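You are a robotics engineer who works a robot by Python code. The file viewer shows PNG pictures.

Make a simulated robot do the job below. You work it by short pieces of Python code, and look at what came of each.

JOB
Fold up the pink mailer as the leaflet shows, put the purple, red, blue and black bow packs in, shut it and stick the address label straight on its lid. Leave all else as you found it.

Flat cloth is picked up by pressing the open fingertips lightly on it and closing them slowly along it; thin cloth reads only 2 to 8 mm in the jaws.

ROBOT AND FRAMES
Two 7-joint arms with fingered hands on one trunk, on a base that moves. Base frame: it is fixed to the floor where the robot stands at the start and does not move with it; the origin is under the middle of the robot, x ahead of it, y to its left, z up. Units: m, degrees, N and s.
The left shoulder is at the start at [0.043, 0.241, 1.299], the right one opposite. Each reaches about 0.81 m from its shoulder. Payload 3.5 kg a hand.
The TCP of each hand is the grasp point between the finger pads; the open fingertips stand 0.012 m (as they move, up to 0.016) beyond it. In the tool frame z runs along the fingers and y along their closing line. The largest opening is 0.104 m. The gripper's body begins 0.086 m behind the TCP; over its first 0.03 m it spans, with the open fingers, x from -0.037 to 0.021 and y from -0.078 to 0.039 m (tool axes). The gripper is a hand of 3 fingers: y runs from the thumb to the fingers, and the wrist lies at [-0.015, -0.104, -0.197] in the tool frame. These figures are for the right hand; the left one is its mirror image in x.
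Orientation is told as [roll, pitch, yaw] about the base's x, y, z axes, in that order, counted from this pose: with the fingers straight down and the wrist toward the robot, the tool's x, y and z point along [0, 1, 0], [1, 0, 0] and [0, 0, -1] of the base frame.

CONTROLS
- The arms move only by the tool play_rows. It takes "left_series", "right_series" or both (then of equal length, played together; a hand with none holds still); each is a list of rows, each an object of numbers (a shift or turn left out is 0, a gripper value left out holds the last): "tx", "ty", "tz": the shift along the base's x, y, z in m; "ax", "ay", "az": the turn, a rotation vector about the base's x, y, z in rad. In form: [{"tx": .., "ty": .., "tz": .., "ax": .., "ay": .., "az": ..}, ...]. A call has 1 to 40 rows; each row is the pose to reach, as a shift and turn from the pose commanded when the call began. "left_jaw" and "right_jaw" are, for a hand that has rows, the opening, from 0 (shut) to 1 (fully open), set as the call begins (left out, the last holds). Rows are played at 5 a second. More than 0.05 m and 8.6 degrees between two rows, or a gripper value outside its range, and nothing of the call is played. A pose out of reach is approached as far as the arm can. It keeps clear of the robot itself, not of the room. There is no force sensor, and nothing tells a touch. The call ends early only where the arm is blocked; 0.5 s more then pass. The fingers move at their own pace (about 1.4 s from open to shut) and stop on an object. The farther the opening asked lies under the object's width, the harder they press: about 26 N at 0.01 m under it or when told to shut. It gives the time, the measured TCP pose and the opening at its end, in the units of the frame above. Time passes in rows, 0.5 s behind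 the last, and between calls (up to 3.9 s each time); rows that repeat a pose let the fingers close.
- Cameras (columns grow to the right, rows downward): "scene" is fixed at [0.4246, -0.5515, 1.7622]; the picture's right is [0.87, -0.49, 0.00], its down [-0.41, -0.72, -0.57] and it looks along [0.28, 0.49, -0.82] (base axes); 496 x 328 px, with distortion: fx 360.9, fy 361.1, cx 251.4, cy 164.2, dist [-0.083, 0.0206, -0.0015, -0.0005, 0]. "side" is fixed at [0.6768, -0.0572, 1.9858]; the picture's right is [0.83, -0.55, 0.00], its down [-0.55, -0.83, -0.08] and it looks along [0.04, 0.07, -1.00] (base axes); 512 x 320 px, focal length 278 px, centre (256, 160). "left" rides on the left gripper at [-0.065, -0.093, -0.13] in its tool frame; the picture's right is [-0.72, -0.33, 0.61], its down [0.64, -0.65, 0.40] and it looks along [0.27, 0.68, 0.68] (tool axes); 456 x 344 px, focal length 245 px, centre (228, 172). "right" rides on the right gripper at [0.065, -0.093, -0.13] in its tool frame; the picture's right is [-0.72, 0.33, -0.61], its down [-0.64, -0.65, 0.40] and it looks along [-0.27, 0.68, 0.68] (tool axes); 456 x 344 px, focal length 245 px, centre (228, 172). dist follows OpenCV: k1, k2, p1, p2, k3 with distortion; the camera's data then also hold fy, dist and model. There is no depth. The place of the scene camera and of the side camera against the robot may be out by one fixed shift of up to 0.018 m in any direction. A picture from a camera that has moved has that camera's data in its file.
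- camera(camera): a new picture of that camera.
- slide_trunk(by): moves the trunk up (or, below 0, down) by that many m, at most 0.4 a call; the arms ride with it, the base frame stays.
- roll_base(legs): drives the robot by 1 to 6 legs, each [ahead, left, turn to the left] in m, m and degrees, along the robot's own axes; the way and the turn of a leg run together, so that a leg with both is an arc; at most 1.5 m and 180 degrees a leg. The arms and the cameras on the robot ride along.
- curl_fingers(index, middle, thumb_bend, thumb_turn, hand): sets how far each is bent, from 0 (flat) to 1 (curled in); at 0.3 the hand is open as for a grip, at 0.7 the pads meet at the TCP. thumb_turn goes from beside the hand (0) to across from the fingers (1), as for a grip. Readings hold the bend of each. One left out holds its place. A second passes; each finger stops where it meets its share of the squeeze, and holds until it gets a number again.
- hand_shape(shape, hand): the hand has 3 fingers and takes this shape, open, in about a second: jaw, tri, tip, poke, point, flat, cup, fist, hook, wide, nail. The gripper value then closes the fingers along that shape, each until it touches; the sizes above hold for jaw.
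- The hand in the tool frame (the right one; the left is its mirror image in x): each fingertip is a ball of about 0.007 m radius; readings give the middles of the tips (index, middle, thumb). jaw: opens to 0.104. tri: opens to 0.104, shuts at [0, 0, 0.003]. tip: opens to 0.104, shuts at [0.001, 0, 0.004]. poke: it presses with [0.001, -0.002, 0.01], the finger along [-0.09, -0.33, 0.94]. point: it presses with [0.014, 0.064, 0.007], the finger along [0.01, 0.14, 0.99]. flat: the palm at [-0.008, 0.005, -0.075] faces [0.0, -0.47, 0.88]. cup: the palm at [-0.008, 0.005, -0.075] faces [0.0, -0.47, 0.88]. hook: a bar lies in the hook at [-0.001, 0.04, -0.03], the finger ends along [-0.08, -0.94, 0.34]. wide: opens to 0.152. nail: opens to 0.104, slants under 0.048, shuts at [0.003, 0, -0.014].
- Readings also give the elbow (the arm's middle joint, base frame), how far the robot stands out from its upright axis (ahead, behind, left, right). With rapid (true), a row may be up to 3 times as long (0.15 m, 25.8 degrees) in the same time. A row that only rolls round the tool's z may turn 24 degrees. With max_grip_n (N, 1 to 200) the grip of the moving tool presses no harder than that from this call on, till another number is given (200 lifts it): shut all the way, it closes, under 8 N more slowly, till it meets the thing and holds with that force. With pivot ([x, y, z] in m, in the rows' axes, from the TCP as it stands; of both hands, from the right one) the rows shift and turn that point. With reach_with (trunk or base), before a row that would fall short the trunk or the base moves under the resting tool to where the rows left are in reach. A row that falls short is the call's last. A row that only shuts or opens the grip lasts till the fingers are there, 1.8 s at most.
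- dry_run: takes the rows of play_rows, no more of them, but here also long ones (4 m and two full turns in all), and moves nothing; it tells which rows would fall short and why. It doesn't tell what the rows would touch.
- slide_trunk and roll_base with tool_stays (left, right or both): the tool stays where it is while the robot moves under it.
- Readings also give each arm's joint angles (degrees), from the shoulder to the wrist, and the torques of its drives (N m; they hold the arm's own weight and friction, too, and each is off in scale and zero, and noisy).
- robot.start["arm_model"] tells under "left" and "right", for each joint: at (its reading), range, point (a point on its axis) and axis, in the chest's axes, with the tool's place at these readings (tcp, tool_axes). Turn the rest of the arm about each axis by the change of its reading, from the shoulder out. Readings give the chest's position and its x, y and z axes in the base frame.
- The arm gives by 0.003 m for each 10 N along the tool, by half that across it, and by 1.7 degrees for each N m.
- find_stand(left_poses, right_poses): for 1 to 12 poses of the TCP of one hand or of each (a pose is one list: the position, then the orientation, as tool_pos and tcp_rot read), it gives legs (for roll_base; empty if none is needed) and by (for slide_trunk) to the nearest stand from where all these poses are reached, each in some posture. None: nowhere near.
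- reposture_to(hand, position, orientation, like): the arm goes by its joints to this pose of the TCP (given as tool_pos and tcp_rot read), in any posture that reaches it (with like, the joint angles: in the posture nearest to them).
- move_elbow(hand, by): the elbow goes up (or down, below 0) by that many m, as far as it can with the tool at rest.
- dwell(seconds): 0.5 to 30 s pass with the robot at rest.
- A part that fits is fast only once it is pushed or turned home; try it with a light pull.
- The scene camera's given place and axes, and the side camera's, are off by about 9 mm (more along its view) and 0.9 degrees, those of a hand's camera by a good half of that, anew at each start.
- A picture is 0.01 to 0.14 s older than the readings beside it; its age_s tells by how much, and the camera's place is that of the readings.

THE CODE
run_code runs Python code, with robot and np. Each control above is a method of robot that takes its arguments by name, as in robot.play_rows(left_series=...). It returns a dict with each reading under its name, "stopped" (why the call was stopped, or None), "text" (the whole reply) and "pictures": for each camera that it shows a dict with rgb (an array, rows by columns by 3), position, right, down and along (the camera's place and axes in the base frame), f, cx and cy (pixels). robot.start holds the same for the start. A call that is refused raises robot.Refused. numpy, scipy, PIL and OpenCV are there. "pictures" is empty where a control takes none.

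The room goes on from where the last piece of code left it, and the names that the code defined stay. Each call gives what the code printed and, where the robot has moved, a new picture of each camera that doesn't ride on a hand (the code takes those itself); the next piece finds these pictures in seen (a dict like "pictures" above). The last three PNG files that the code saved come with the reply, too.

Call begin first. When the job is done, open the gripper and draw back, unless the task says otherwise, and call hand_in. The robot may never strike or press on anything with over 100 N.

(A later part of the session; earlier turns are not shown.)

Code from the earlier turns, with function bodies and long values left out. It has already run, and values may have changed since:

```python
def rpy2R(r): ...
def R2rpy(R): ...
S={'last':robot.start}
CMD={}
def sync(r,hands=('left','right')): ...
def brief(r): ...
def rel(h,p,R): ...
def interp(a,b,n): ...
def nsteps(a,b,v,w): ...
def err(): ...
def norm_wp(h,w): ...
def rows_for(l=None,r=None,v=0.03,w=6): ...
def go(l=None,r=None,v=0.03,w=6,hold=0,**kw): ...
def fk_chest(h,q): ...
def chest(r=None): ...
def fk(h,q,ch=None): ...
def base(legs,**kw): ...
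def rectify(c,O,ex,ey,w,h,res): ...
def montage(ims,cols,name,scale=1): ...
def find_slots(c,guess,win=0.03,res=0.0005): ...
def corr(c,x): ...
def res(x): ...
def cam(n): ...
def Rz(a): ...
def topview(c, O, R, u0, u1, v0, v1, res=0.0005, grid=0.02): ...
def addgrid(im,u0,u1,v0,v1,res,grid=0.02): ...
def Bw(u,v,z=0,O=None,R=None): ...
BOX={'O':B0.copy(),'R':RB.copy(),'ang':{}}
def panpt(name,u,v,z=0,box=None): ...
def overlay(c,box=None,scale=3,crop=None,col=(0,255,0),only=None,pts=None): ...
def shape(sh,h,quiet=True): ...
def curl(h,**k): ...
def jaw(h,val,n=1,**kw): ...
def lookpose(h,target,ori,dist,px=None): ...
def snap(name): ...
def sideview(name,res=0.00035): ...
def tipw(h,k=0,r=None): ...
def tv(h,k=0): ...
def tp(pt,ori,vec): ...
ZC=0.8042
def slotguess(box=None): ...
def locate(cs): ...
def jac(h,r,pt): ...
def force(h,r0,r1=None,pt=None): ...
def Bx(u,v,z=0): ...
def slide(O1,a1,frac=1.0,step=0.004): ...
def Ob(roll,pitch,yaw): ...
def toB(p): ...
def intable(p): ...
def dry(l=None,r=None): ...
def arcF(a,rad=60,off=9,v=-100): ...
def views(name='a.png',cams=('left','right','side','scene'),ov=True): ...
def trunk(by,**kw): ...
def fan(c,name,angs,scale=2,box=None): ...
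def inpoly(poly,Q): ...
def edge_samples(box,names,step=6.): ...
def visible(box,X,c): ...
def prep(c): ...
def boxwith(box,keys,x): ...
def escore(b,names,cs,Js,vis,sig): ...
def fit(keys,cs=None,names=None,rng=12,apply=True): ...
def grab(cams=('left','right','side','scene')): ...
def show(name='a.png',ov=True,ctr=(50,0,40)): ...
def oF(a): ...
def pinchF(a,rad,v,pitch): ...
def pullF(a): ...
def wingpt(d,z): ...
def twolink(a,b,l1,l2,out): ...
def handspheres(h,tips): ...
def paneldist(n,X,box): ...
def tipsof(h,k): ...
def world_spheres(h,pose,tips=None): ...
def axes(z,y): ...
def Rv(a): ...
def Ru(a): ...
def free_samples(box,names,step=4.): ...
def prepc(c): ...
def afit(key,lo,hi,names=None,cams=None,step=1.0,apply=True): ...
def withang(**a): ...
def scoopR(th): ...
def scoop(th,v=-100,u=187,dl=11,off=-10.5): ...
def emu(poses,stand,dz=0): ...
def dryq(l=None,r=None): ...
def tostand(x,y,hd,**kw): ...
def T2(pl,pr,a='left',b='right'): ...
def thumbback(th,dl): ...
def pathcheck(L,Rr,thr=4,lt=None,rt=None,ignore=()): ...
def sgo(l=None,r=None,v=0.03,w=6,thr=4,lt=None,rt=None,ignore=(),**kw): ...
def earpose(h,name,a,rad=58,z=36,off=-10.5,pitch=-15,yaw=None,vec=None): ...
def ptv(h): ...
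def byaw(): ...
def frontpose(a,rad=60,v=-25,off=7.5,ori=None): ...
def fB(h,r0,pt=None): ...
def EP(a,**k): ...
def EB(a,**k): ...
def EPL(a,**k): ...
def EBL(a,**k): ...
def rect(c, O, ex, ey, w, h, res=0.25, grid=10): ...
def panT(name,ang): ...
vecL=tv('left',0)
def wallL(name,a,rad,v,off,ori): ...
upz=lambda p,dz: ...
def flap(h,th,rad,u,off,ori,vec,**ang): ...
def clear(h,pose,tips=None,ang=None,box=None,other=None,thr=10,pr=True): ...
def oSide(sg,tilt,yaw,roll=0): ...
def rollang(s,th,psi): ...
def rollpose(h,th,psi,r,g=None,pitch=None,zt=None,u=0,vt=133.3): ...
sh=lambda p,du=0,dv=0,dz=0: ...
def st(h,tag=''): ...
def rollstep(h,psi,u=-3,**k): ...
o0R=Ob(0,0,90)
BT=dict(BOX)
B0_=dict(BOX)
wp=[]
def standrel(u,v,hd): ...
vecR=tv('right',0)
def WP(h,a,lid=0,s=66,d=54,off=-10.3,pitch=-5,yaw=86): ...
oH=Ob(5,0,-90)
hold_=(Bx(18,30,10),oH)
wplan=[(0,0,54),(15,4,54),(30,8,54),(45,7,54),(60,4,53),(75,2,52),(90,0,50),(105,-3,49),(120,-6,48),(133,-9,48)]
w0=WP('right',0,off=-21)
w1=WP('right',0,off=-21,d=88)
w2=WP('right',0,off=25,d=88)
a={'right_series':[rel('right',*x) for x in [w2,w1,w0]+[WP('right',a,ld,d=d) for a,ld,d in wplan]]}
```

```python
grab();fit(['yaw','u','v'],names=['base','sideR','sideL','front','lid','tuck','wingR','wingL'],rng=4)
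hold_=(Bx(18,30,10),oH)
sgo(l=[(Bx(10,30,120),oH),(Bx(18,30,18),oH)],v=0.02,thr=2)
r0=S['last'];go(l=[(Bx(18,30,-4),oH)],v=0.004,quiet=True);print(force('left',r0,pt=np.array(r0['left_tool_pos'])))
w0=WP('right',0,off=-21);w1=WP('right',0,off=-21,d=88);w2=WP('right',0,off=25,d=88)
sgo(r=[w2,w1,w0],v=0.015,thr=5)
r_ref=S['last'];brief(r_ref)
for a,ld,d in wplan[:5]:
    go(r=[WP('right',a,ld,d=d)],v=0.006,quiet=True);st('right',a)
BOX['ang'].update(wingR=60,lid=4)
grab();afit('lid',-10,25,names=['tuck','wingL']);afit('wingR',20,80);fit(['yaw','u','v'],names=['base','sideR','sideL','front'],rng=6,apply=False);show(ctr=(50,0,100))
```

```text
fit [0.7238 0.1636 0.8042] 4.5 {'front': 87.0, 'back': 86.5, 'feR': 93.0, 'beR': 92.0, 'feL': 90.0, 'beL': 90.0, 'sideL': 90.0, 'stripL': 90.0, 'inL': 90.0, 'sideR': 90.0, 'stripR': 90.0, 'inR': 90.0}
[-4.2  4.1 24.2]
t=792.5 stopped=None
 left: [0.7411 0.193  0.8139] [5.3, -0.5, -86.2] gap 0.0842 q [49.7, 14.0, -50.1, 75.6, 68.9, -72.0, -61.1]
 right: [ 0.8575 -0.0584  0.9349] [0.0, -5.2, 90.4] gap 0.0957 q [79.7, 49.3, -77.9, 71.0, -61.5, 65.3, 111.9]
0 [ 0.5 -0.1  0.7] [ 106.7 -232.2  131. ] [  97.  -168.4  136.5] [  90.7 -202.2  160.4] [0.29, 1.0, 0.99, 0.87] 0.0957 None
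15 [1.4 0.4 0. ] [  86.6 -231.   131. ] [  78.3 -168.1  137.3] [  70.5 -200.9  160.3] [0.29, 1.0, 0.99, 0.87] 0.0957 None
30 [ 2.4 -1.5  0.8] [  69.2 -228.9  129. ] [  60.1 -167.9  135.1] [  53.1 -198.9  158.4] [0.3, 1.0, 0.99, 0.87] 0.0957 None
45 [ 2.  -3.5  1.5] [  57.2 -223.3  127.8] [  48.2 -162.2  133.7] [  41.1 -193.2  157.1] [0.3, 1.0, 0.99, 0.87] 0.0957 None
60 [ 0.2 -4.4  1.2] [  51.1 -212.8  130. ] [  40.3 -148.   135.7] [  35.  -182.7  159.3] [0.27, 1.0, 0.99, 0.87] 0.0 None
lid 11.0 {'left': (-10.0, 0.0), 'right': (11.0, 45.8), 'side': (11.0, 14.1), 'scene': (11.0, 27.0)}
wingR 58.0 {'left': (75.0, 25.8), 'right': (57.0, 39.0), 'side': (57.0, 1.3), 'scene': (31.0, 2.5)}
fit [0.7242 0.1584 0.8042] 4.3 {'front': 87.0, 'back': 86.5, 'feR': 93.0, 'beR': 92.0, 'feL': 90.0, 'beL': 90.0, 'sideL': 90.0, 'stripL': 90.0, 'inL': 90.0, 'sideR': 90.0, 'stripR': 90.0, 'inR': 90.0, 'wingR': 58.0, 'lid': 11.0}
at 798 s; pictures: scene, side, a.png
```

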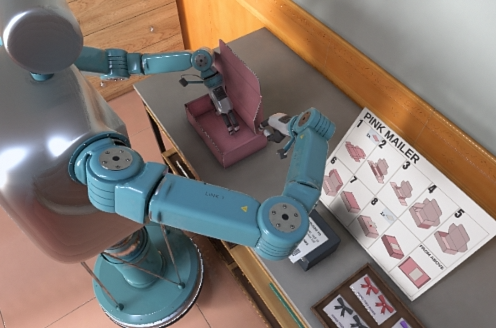

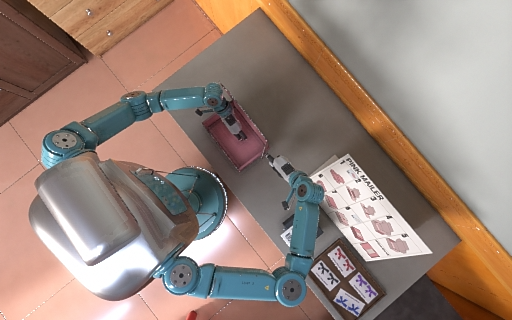

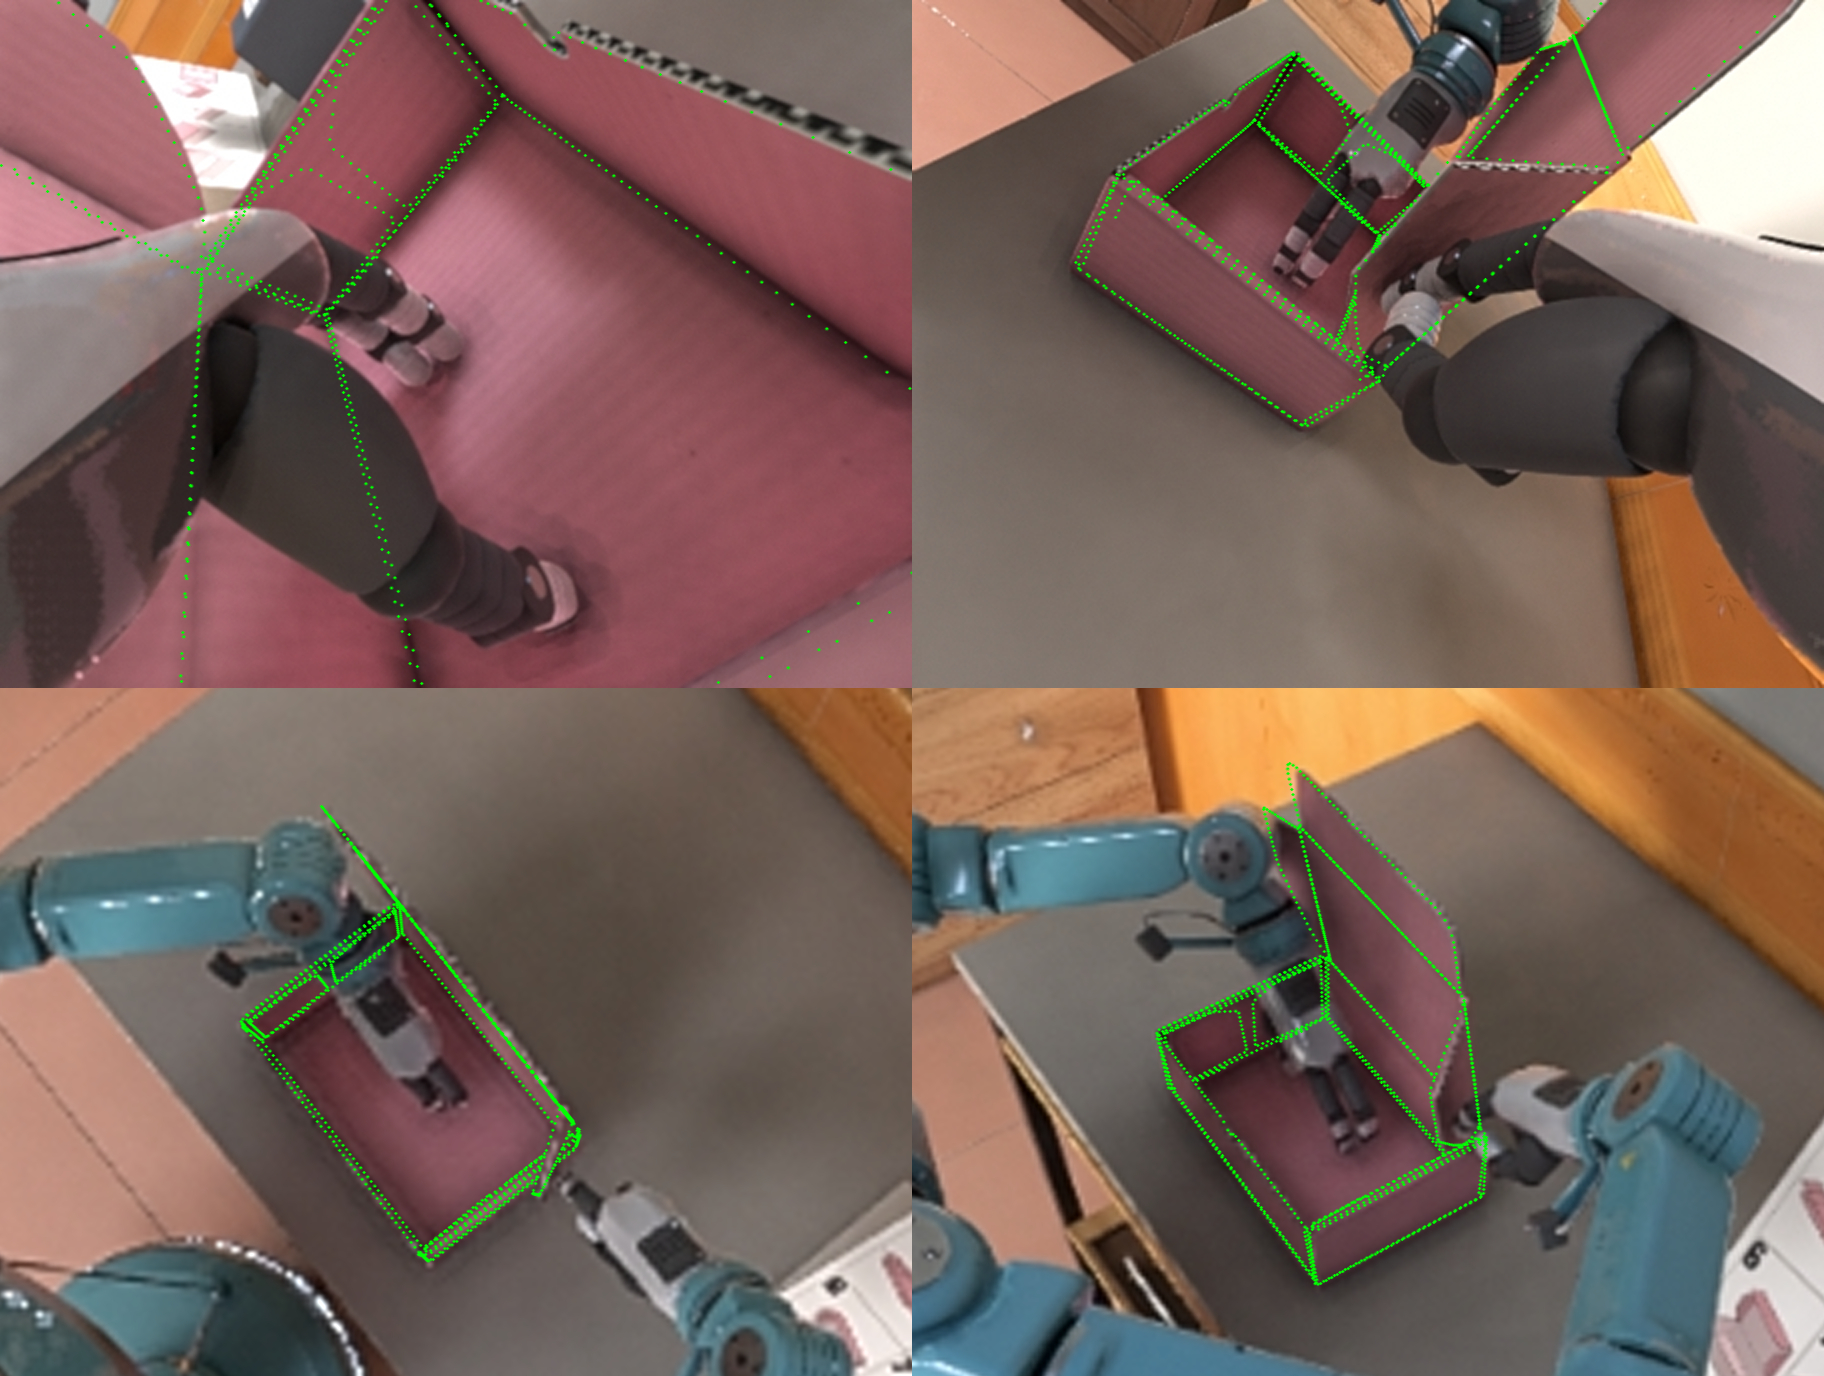

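```python
BOX['O']=np.array([0.7242,0.1595,ZC]);BOX['R']=Rz(np.radians(4.3))
def onpanel(name,p):
    R_,t_=panT(name,BOX['ang']);return (toB(p)-t_)@R_
print(onpanel('wingR',tipw('right')))
for a,ld,d in [(75,8,50),(90,6,50),(105,4,49)]:
    go(r=[WP('right',a,ld,d=d)],v=0.006,quiet=True);st('right',a)
BOX['ang'].update(wingR=105,lid=4)
grab();afit('lid',-15,25,names=['tuck','wingL']);afit('wingR',80,125,cams=['right','side','scene']);print(onpanel('wingR',tipw('right')));show(ctr=(50,0,100))
```

```text
[ 221.3273 -157.6443  -10.376 ]
75 [ 0.7 -3.6  2.1] [  42.6 -199.6  127.2] [  33.9 -134.6  134.6] [  26.4 -169.5  156.5] [0.28, 1.0, 0.99, 0.87] 0.096 None
90 [ 0.1 -4.9  2.9] [  39.5 -187.3  128.5] [  30.5 -125.6  132.6] [  23.4 -157.2  157.8] [0.29, 1.0, 0.99, 0.87] 0.0 None
105 [-1.8 -6.1  3.2] [  42.  -173.8  130.8] [  32.2 -111.6  136.6] [  25.9 -143.8  160.2] [0.29, 1.0, 0.99, 0.87] 0.0 None
lid 10.0 {'left': (-15.0, 0.0), 'right': (10.0, 35.0), 'side': (11.0, 18.8), 'scene': (10.0, 30.1)}
wingR 108.0 {'right': (109.0, 4.5), 'side': (106.0, 0.8), 'scene': (104.0, 1.4)}
[ 222.6015 -153.54    -14.5241]
at 802 s; pictures: scene, side, a.png
```

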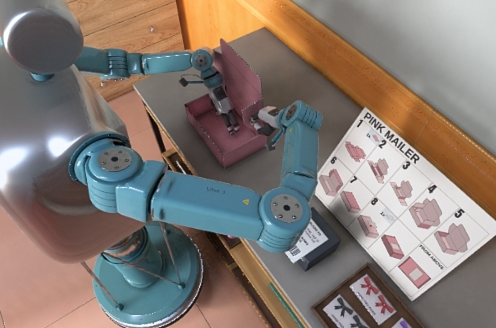

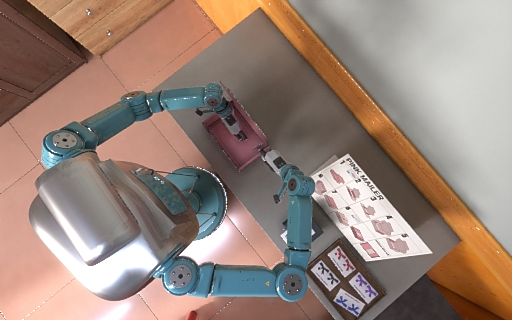

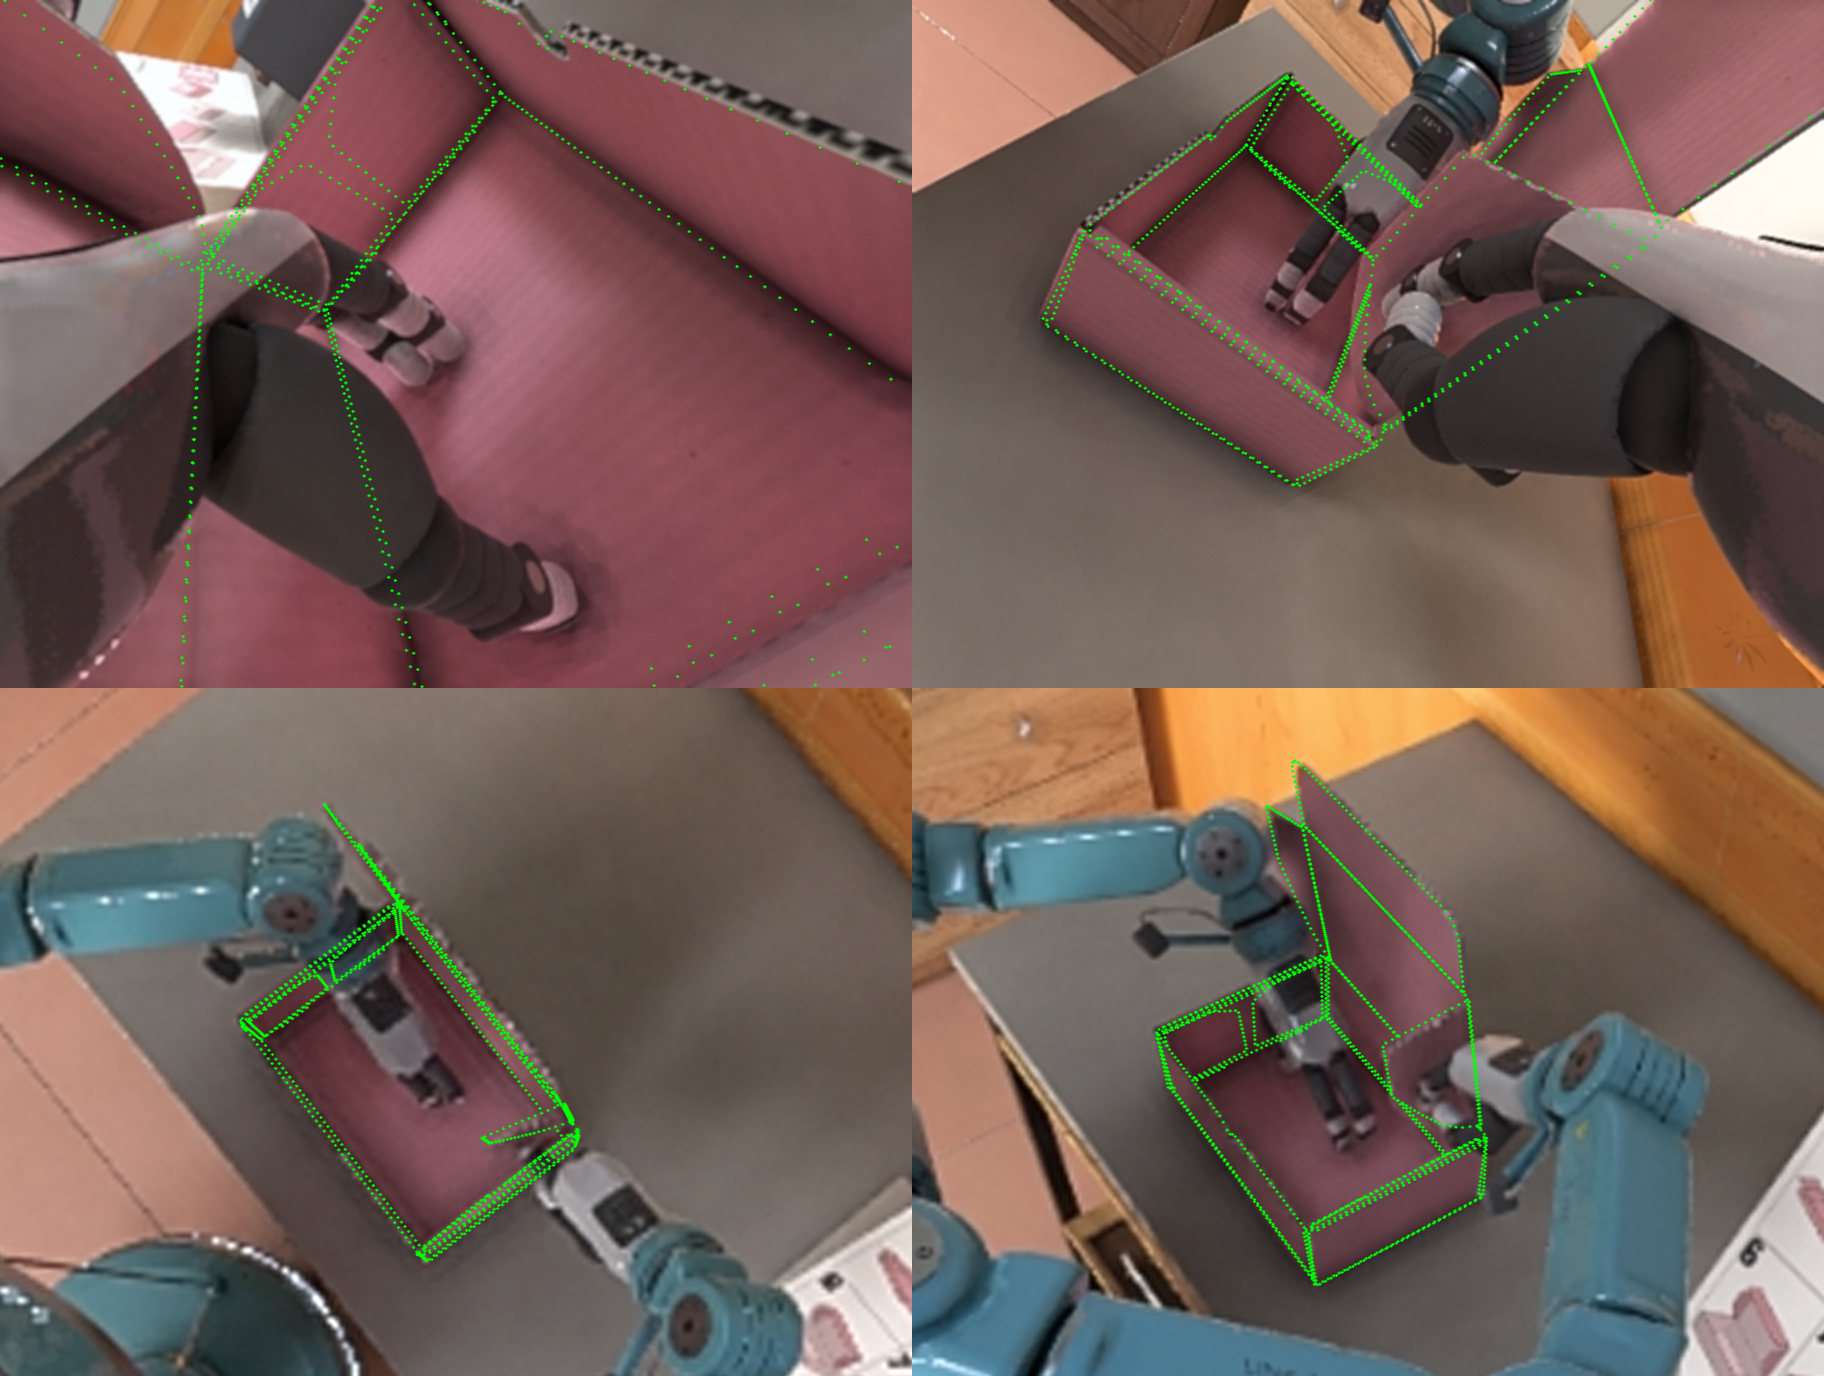

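```python
BOX['ang'].update(back=91,wingR=103)
afit('lid',-15,25,names=['tuck','wingL']);print(onpanel('wingR',tipw('right')))
for a,ld,d in [(115,2,49),(125,0,49)]:
    go(r=[WP('right',a,ld,d=d)],v=0.006,quiet=True,hold=1);st('right',a)
BOX['ang'].update(wingR=125)
grab();afit('lid',-15,25,names=['tuck','wingL']);afit('wingR',105,140,cams=['right','side','scene']);print(onpanel('wingR',tipw('right')))
go(r=[WP('right',a,1,d=49) for a in (115,100,85,70,60)],v=0.005,quiet=True)
go(r=[(Bx(-10,-240,190),Ob(0,0,80))],v=0.015,quiet=True)
grab();afit('lid',-15,25,names=['tuck','wingL']);afit('wingR',60,110);show(ctr=(50,0,100))
```

```text
lid 4.0 {'left': (-15.0, 0.0), 'right': (4.0, 47.0), 'side': (4.0, 14.2), 'scene': (4.0, 29.2)}
[ 220.8138 -150.7515   -9.9848]
115 [-1.5 -5.5  3.1] [  36.  -164.6  129.2] [  26.8 -101.3  134.9] [  19.8 -134.5  158.5] [0.28, 1.0, 0.99, 0.87] 0.0 None
125 [-2.2 -5.8  3.4] [  40.9 -157.4  129.9] [ 31.5 -94.2 135.7] [  24.6 -127.5  159.3] [0.29, 1.0, 0.99, 0.87] 0.0958 None
lid 1.0 {'left': (-15.0, 0.0), 'right': (0.0, 46.7), 'side': (1.0, 15.9), 'scene': (2.0, 31.9)}
wingR 115.0 {'right': (140.0, 1.0), 'side': (119.0, 0.2), 'scene': (119.0, 0.7)}
[ 217.8198 -159.3712   -3.9441]
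lid 1.0 {'left': (-15.0, 0.0), 'right': (1.0, 33.4), 'side': (0.0, 15.8), 'scene': (1.0, 32.7)}
wingR 86.0 {'left': (60.0, 11.0), 'right': (85.0, 11.7), 'side': (65.0, 1.2), 'scene': (79.0, 3.0)}
at 809 s; pictures: scene, side, a.png
```

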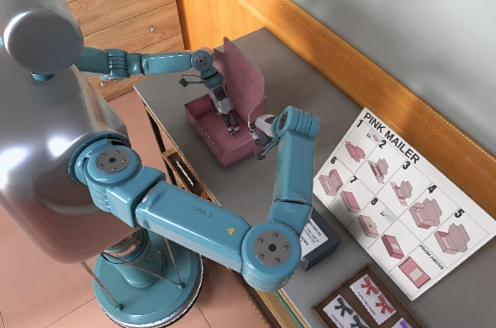

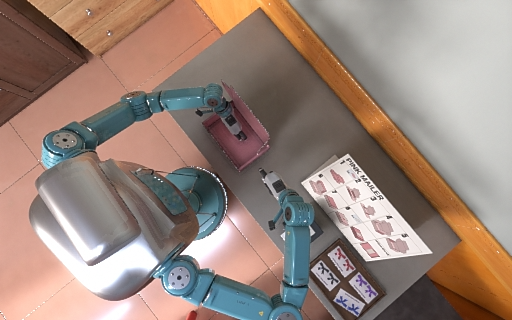

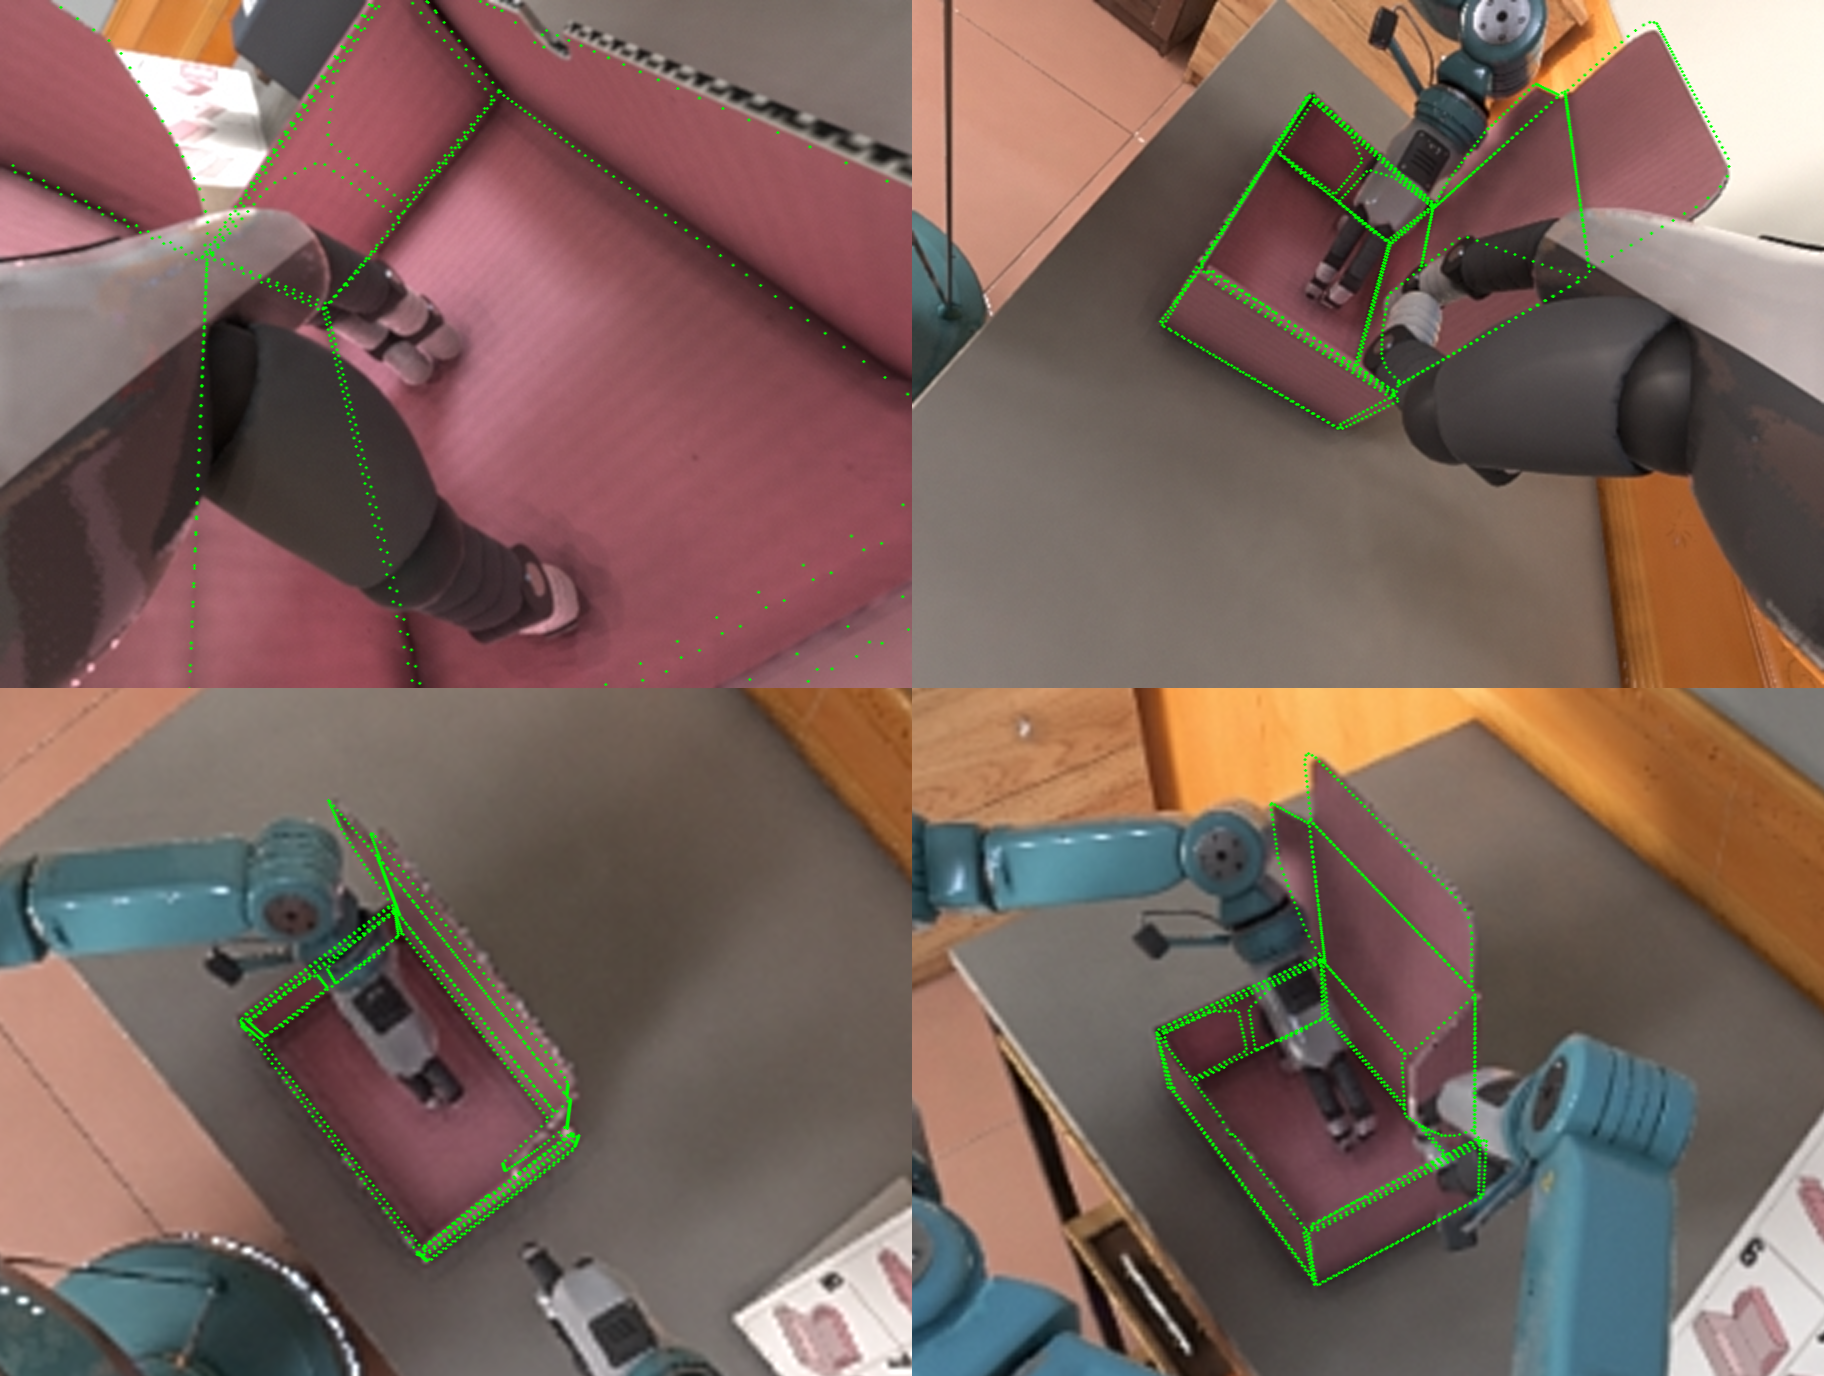

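```python
BOX['ang'].update(wingR=81)
sgo(r=[WP('right',60,1,d=49)],v=0.015,thr=3)
go(r=[WP('right',a,ld,d=49) for a,ld in ((80,1),(100,1),(115,1),(127,-1),(136,-3))],v=0.006,quiet=True,hold=2)
go(r=[WP('right',a,0,d=49) for a in (125,110,95,80,65)],v=0.005,quiet=True)
BOX['ang'].update(wingR=91)
lk=(Bx(20,-170,250),Ob(0,0,45))
print(dryq(r=[(Bx(0,-230,200),Ob(0,0,75)),lk]));clear('right',lk,other=(CMD['left'],None),thr=40)
sgo(r=[(Bx(-10,-230,200),Ob(0,0,75))],v=0.02,thr=3)
grab();afit('lid',-15,25,names=['tuck','wingL']);afit('wingR',75,110,apply=False)
print(toB(S['c']['right']['position']))
show(ctr=(50,0,100))
```

```text
right hand would fall short: row 2 (row 2: joint 6, 7 at its end (1 is at the shoulder); short by 0.021 m and 8.0 degrees; another posture of the arm 
   r idxT/tuck:10.1 idx2/tuck:13.2 idx1/tuck:20.7 idxT/lid:21.8 idxT/wingR:26.1 idx2/lid:31.4 idx2/wingR:36.0
lid -1.0 {'left': (-15.0, 0.0), 'right': (3.0, 31.6), 'side': (-1.0, 16.2), 'scene': (0.0, 32.7)}
wingR 93.0 {'left': (94.0, 20.3), 'right': (86.0, 7.3), 'side': (75.0, 1.3), 'scene': (89.0, 1.3)}
[ -98.5384 -300.3395  320.5504]
at 819 s; pictures: scene, side, a.png
```

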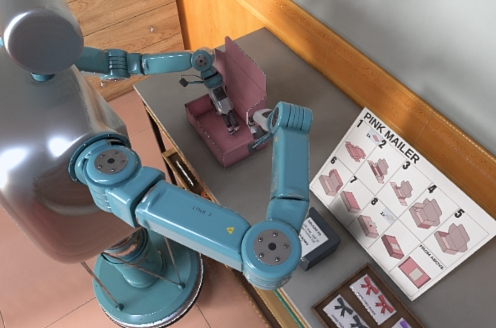

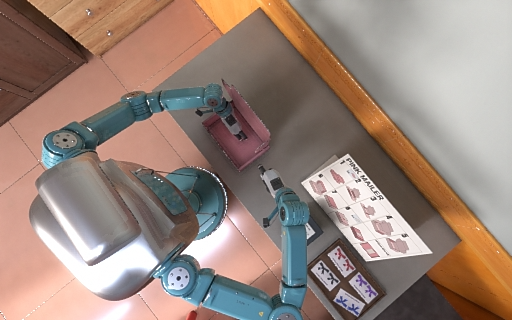

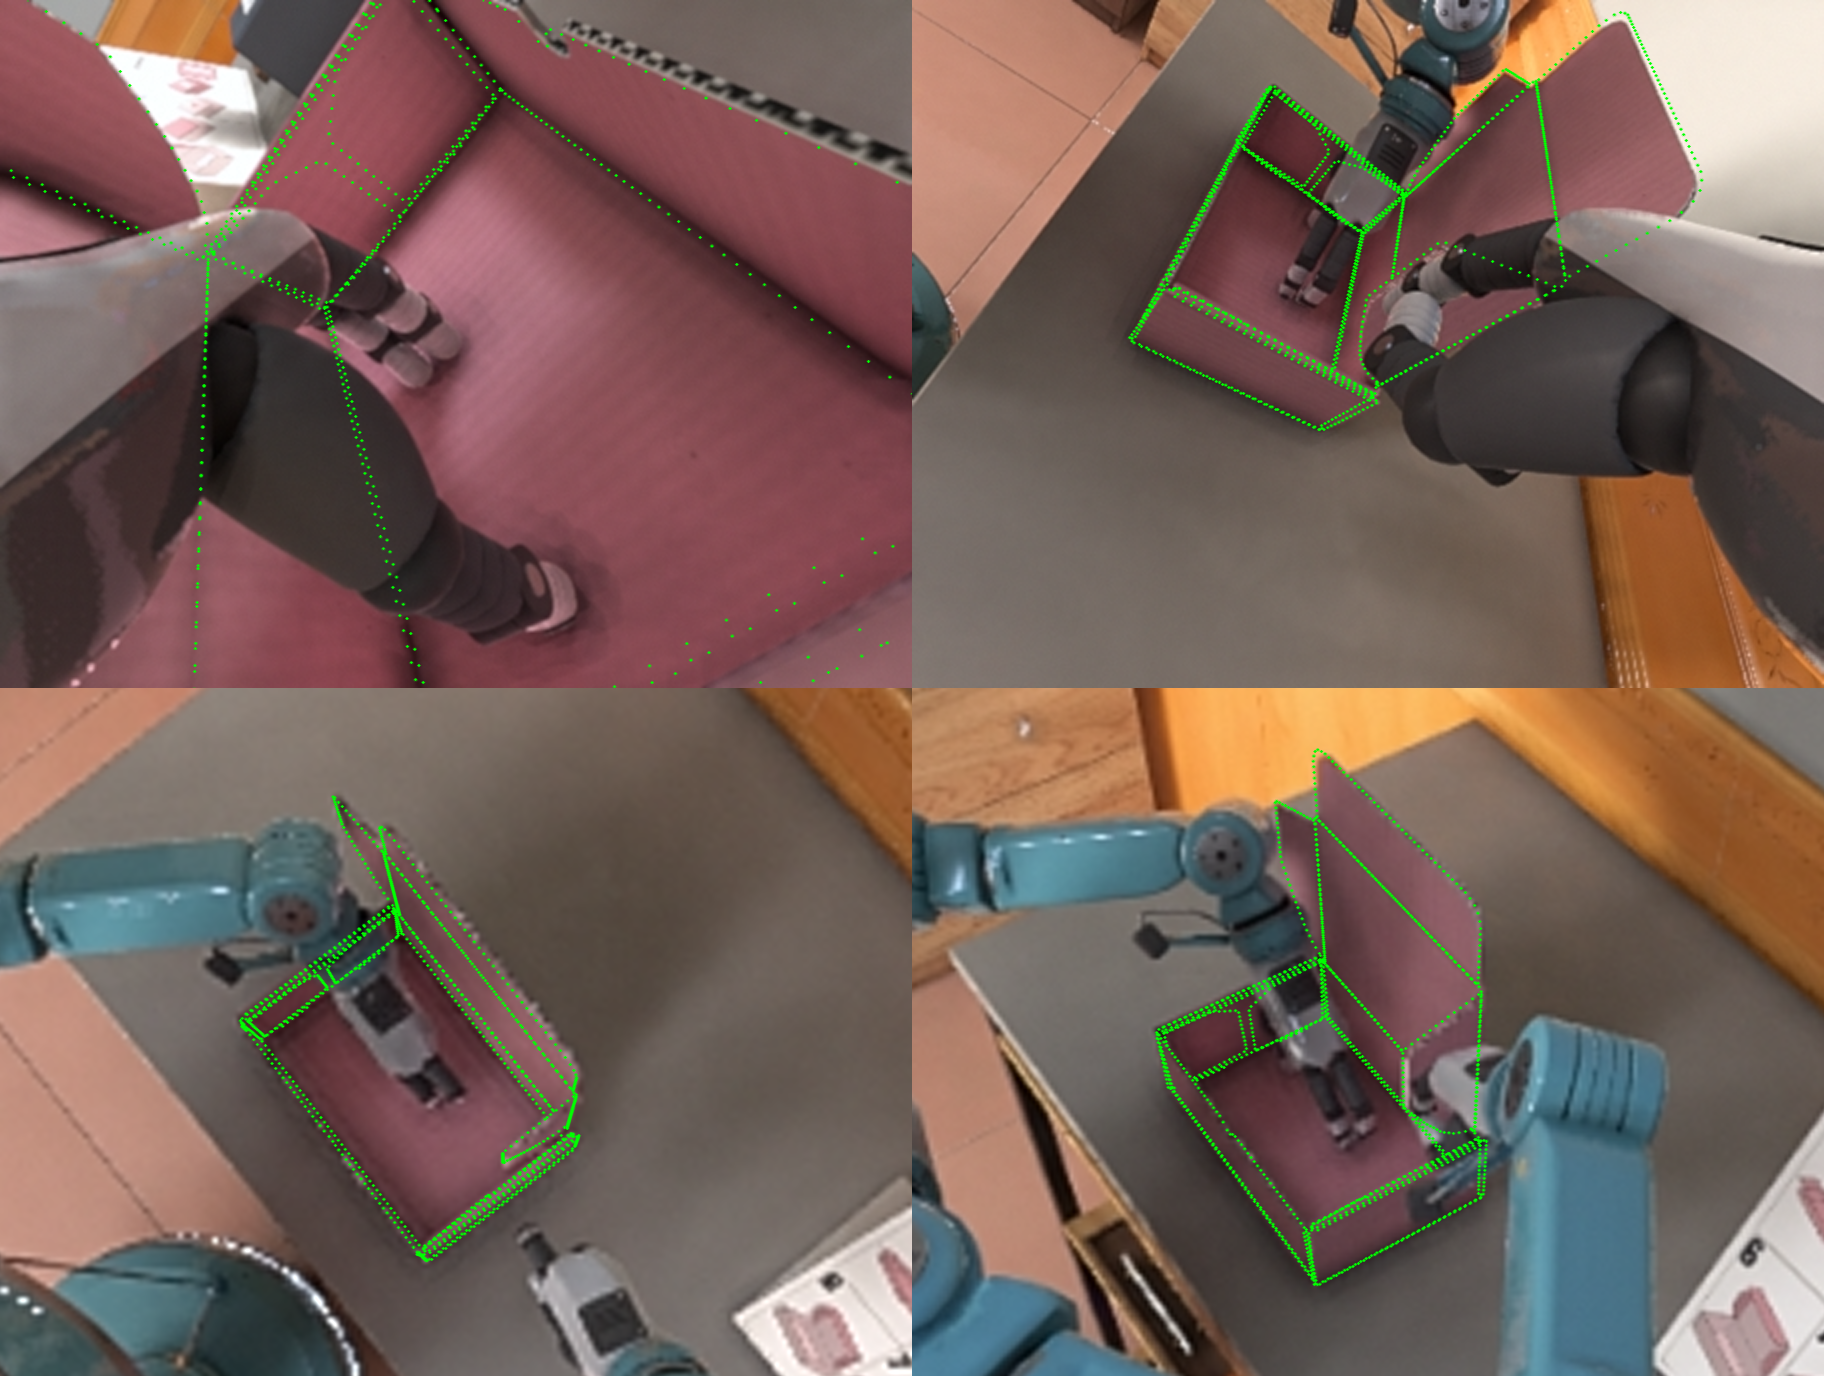

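```python
go(l=[(Bx(18,30,20),oH)],v=0.006,quiet=True)
sgo(l=[(Bx(0,30,110),oH),(Bx(-60,200,160),Ob(0,0,-75))],r=[(Bx(-70,-270,200),Ob(0,0,75))],v=0.025,thr=1)
base([[-0.2,0,0]])
p=CMD['right'];print(p[0])
r=robot.reposture_to(hand='right',position=list(map(float,p[0]+[0,0,0.01])),orientation=list(map(float,R2rpy(p[1]))),like=[45,40,-30,100,85,-85,-50]);S['last']=r;sync(r);brief(r)
shape('jaw','right');shape('point','left')
```

```text
t=826.3 stopped=None
 left: [0.4559 0.3125 0.9644] [0.2, 0.4, -71.0] gap 0.0851 q [45.9, 44.7, -29.7, 111.6, 85.4, -88.1, -36.2]
 right: [ 0.4819 -0.1571  1.0055] [0.0, -0.1, 79.6] gap 0.0958 q [86.3, 87.6, -80.1, 129.1, -72.4, 56.8, 148.0]
[0.069, 0.0401, 11.9] [0.1166, 0.048, 1.2096]
[ 0.4819 -0.1571  1.0055]
t=830.6 stopped=None
 left: [0.4558 0.3123 0.9642] [0.1, 0.4, -71.0] gap 0.0851 q [45.8, 44.8, -29.9, 111.5, 85.4, -87.9, -36.4]
 right: [ 0.482  -0.1576  1.0146] [0.2, -0.1, 79.5] gap 0.0958 q [20.6, 69.4, -1.5, 128.8, 98.3, -78.9, -26.0]
right jaw [0.3, 0.37, 0.33, 0.97] [[0.0056, 0.0587, 0.0034], [-0.0102, 0.0492, 0.0041], [0.002, -0.053, 0.0038]] 0.0945 None
left point [0.28, 0.96, 0.99, 0.64] [[-0.014, 0.0637, 0.0], [0.0095, -0.0078, -0.0519], [-0.0184, 0.0314, -0.0247]] 0.096 None
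at 833 s; pictures: scene, side
```

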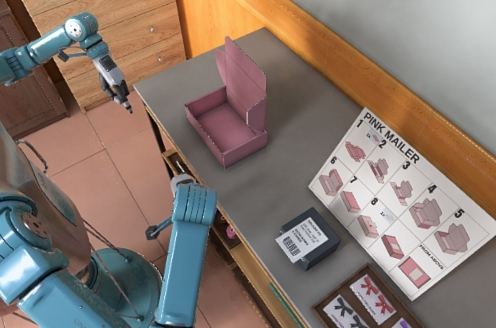

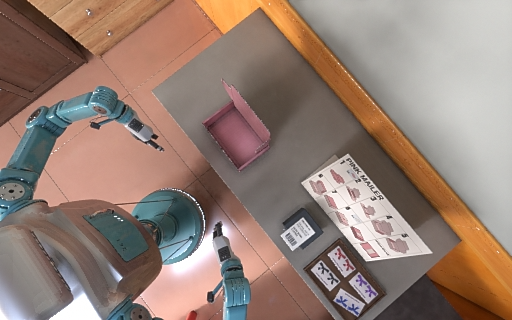

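```python
def ride(h,st):
    x,y,hd=S['last']['robot x, y, heading'];Rr_=Rz(np.radians(st[2]-hd));p,R_=CMD[h]
    return (np.array([st[0],st[1],0])+Rr_@(p-np.array([x,y,0])),Rr_@R_)
def drive(st,thr=25,**kw):
    s0=np.array(S['last']['robot x, y, heading']);bad=[]
    for t in np.linspace(0,1,25):
        s_=s0*(1-t)+np.array(st)*t
        for h in('left','right'): bad+=[(d,h,a,b,round(t,2)) for d,a,b in clear(h,ride(h,s_),thr=thr,pr=False)]
    if bad: bad.sort();print('NOT MOVED',bad[:4]);raise RuntimeError('clearance')
    return tostand(*st,**kw)
drive(standrel(-465,50,-8))
jaw('right',0.8,n=3);vecL=tv('left',0)
grab();fit(['yaw','u','v'],names=['base','sideR','sideL','front','lid','tuck','wingR','wingL'],rng=3,apply=False)
oH2=Ob(0,0,52);hold2=(Bx(-3,12,10),oH2)
clear('right',hold2,thr=40);clear('right',hold2,ang={'lid':10},thr=40)
wplan=[(0,0,54),(15,3,54),(30,6,54),(45,7,53),(60,7,52),(75,6,51),(90,4,50),(105,2,49),(118,1,49),(128,-1,49),(135,-3,49)]
for a,ld,d in wplan[::2]:
    print(a,end='');clear('left',WP('left',a,ld,d=d),ang={'wingL':a,'lid':ld},other=(hold2,None),thr=25)
w0=WP('left',0,off=-21);w1=WP('left',0,off=-21,d=88);w2=WP('left',0,off=25,d=88)
print(dryq(l=[w2,w1,w0]+[WP('left',a,ld,d=d) for a,ld,d in wplan]),dryq(r=[sh(hold2,-10,0,120),hold2]))
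show(ctr=(50,0,100))
```

```text
t=835.2 stopped=None
 left: [0.7033 0.3317 0.9651] [0.1, 0.3, -86.7] gap 0.096 q [45.8, 44.8, -29.9, 111.5, 85.4, -87.9, -36.4]
 right: [ 0.6015 -0.1275  1.0147] [0.1, -0.1, 63.7] gap 0.0986 q [21.0, 69.3, -1.7, 128.6, 98.3, -79.0, -26.0]
[0.2585, 0.1714, -4.1] [0.3044, 0.1671, 1.2109]
right jaw 0.8 [0.38, 0.38, 0.38, 0.98] [[0.0051, 0.0474, 0.0036], [-0.0109, 0.0488, 0.0043], [0.0, -0.0489, 0.0034]] 0.0838 None
fit [0.7257 0.1626 0.8042] 4.0 {'front': 87.0, 'back': 91.0, 'feR': 93.0, 'beR': 92.0, 'feL': 90.0, 'beL': 90.0, 'sideL': 90.0, 'stripL': 90.0, 'inL': 90.0, 'sideR': 90.0, 'stripR': 90.0, 'inR': 90.0, 'wingR': 91.0, 'lid': -1.0}
   r thbT/base:-1.9 midT/base:-1.5 idxT/base:-0.8 thbT/TABLE:1.1 midT/TABLE:1.5 idxT/TABLE:2.2 idx2/base:9.2
   r thbT/base:-1.9 midT/base:-1.5 idxT/base:-0.8 thbT/TABLE:1.1 midT/TABLE:1.5 idxT/TABLE:2.2 idx2/base:9.2
0   l idx2/wingL:0.5 idxT/wingL:0.5 idx1/wingL:1.4 thbT/wingL:13.4 palm/wingL:21.3
30   l idxT/wingL:0.5 idx2/wingL:3.7 idx1/wingL:10.8 thbT/wingL:20.1
60   l idxT/wingL:0.5 idx2/wingL:5.0 idx1/wingL:15.3
90   l idxT/wingL:0.5 idx2/wingL:5.0 idx1/wingL:15.1
118   l idxT/wingL:0.5 idx2/wingL:4.2 idx1/wingL:12.5 palm/wingL:19.6 palm/lid:21.0 mid1/wingL:23.1 mid1/lid:24.5
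135   l idxT/wingL:0.5 idx2/wingL:3.7 idx1/wingL:10.9 palm/wingL:10.9 palm/lid:12.0 mid1/wingL:13.8 mid1/lid:14.5
OK OK
at 838 s; pictures: scene, side, a.png
```

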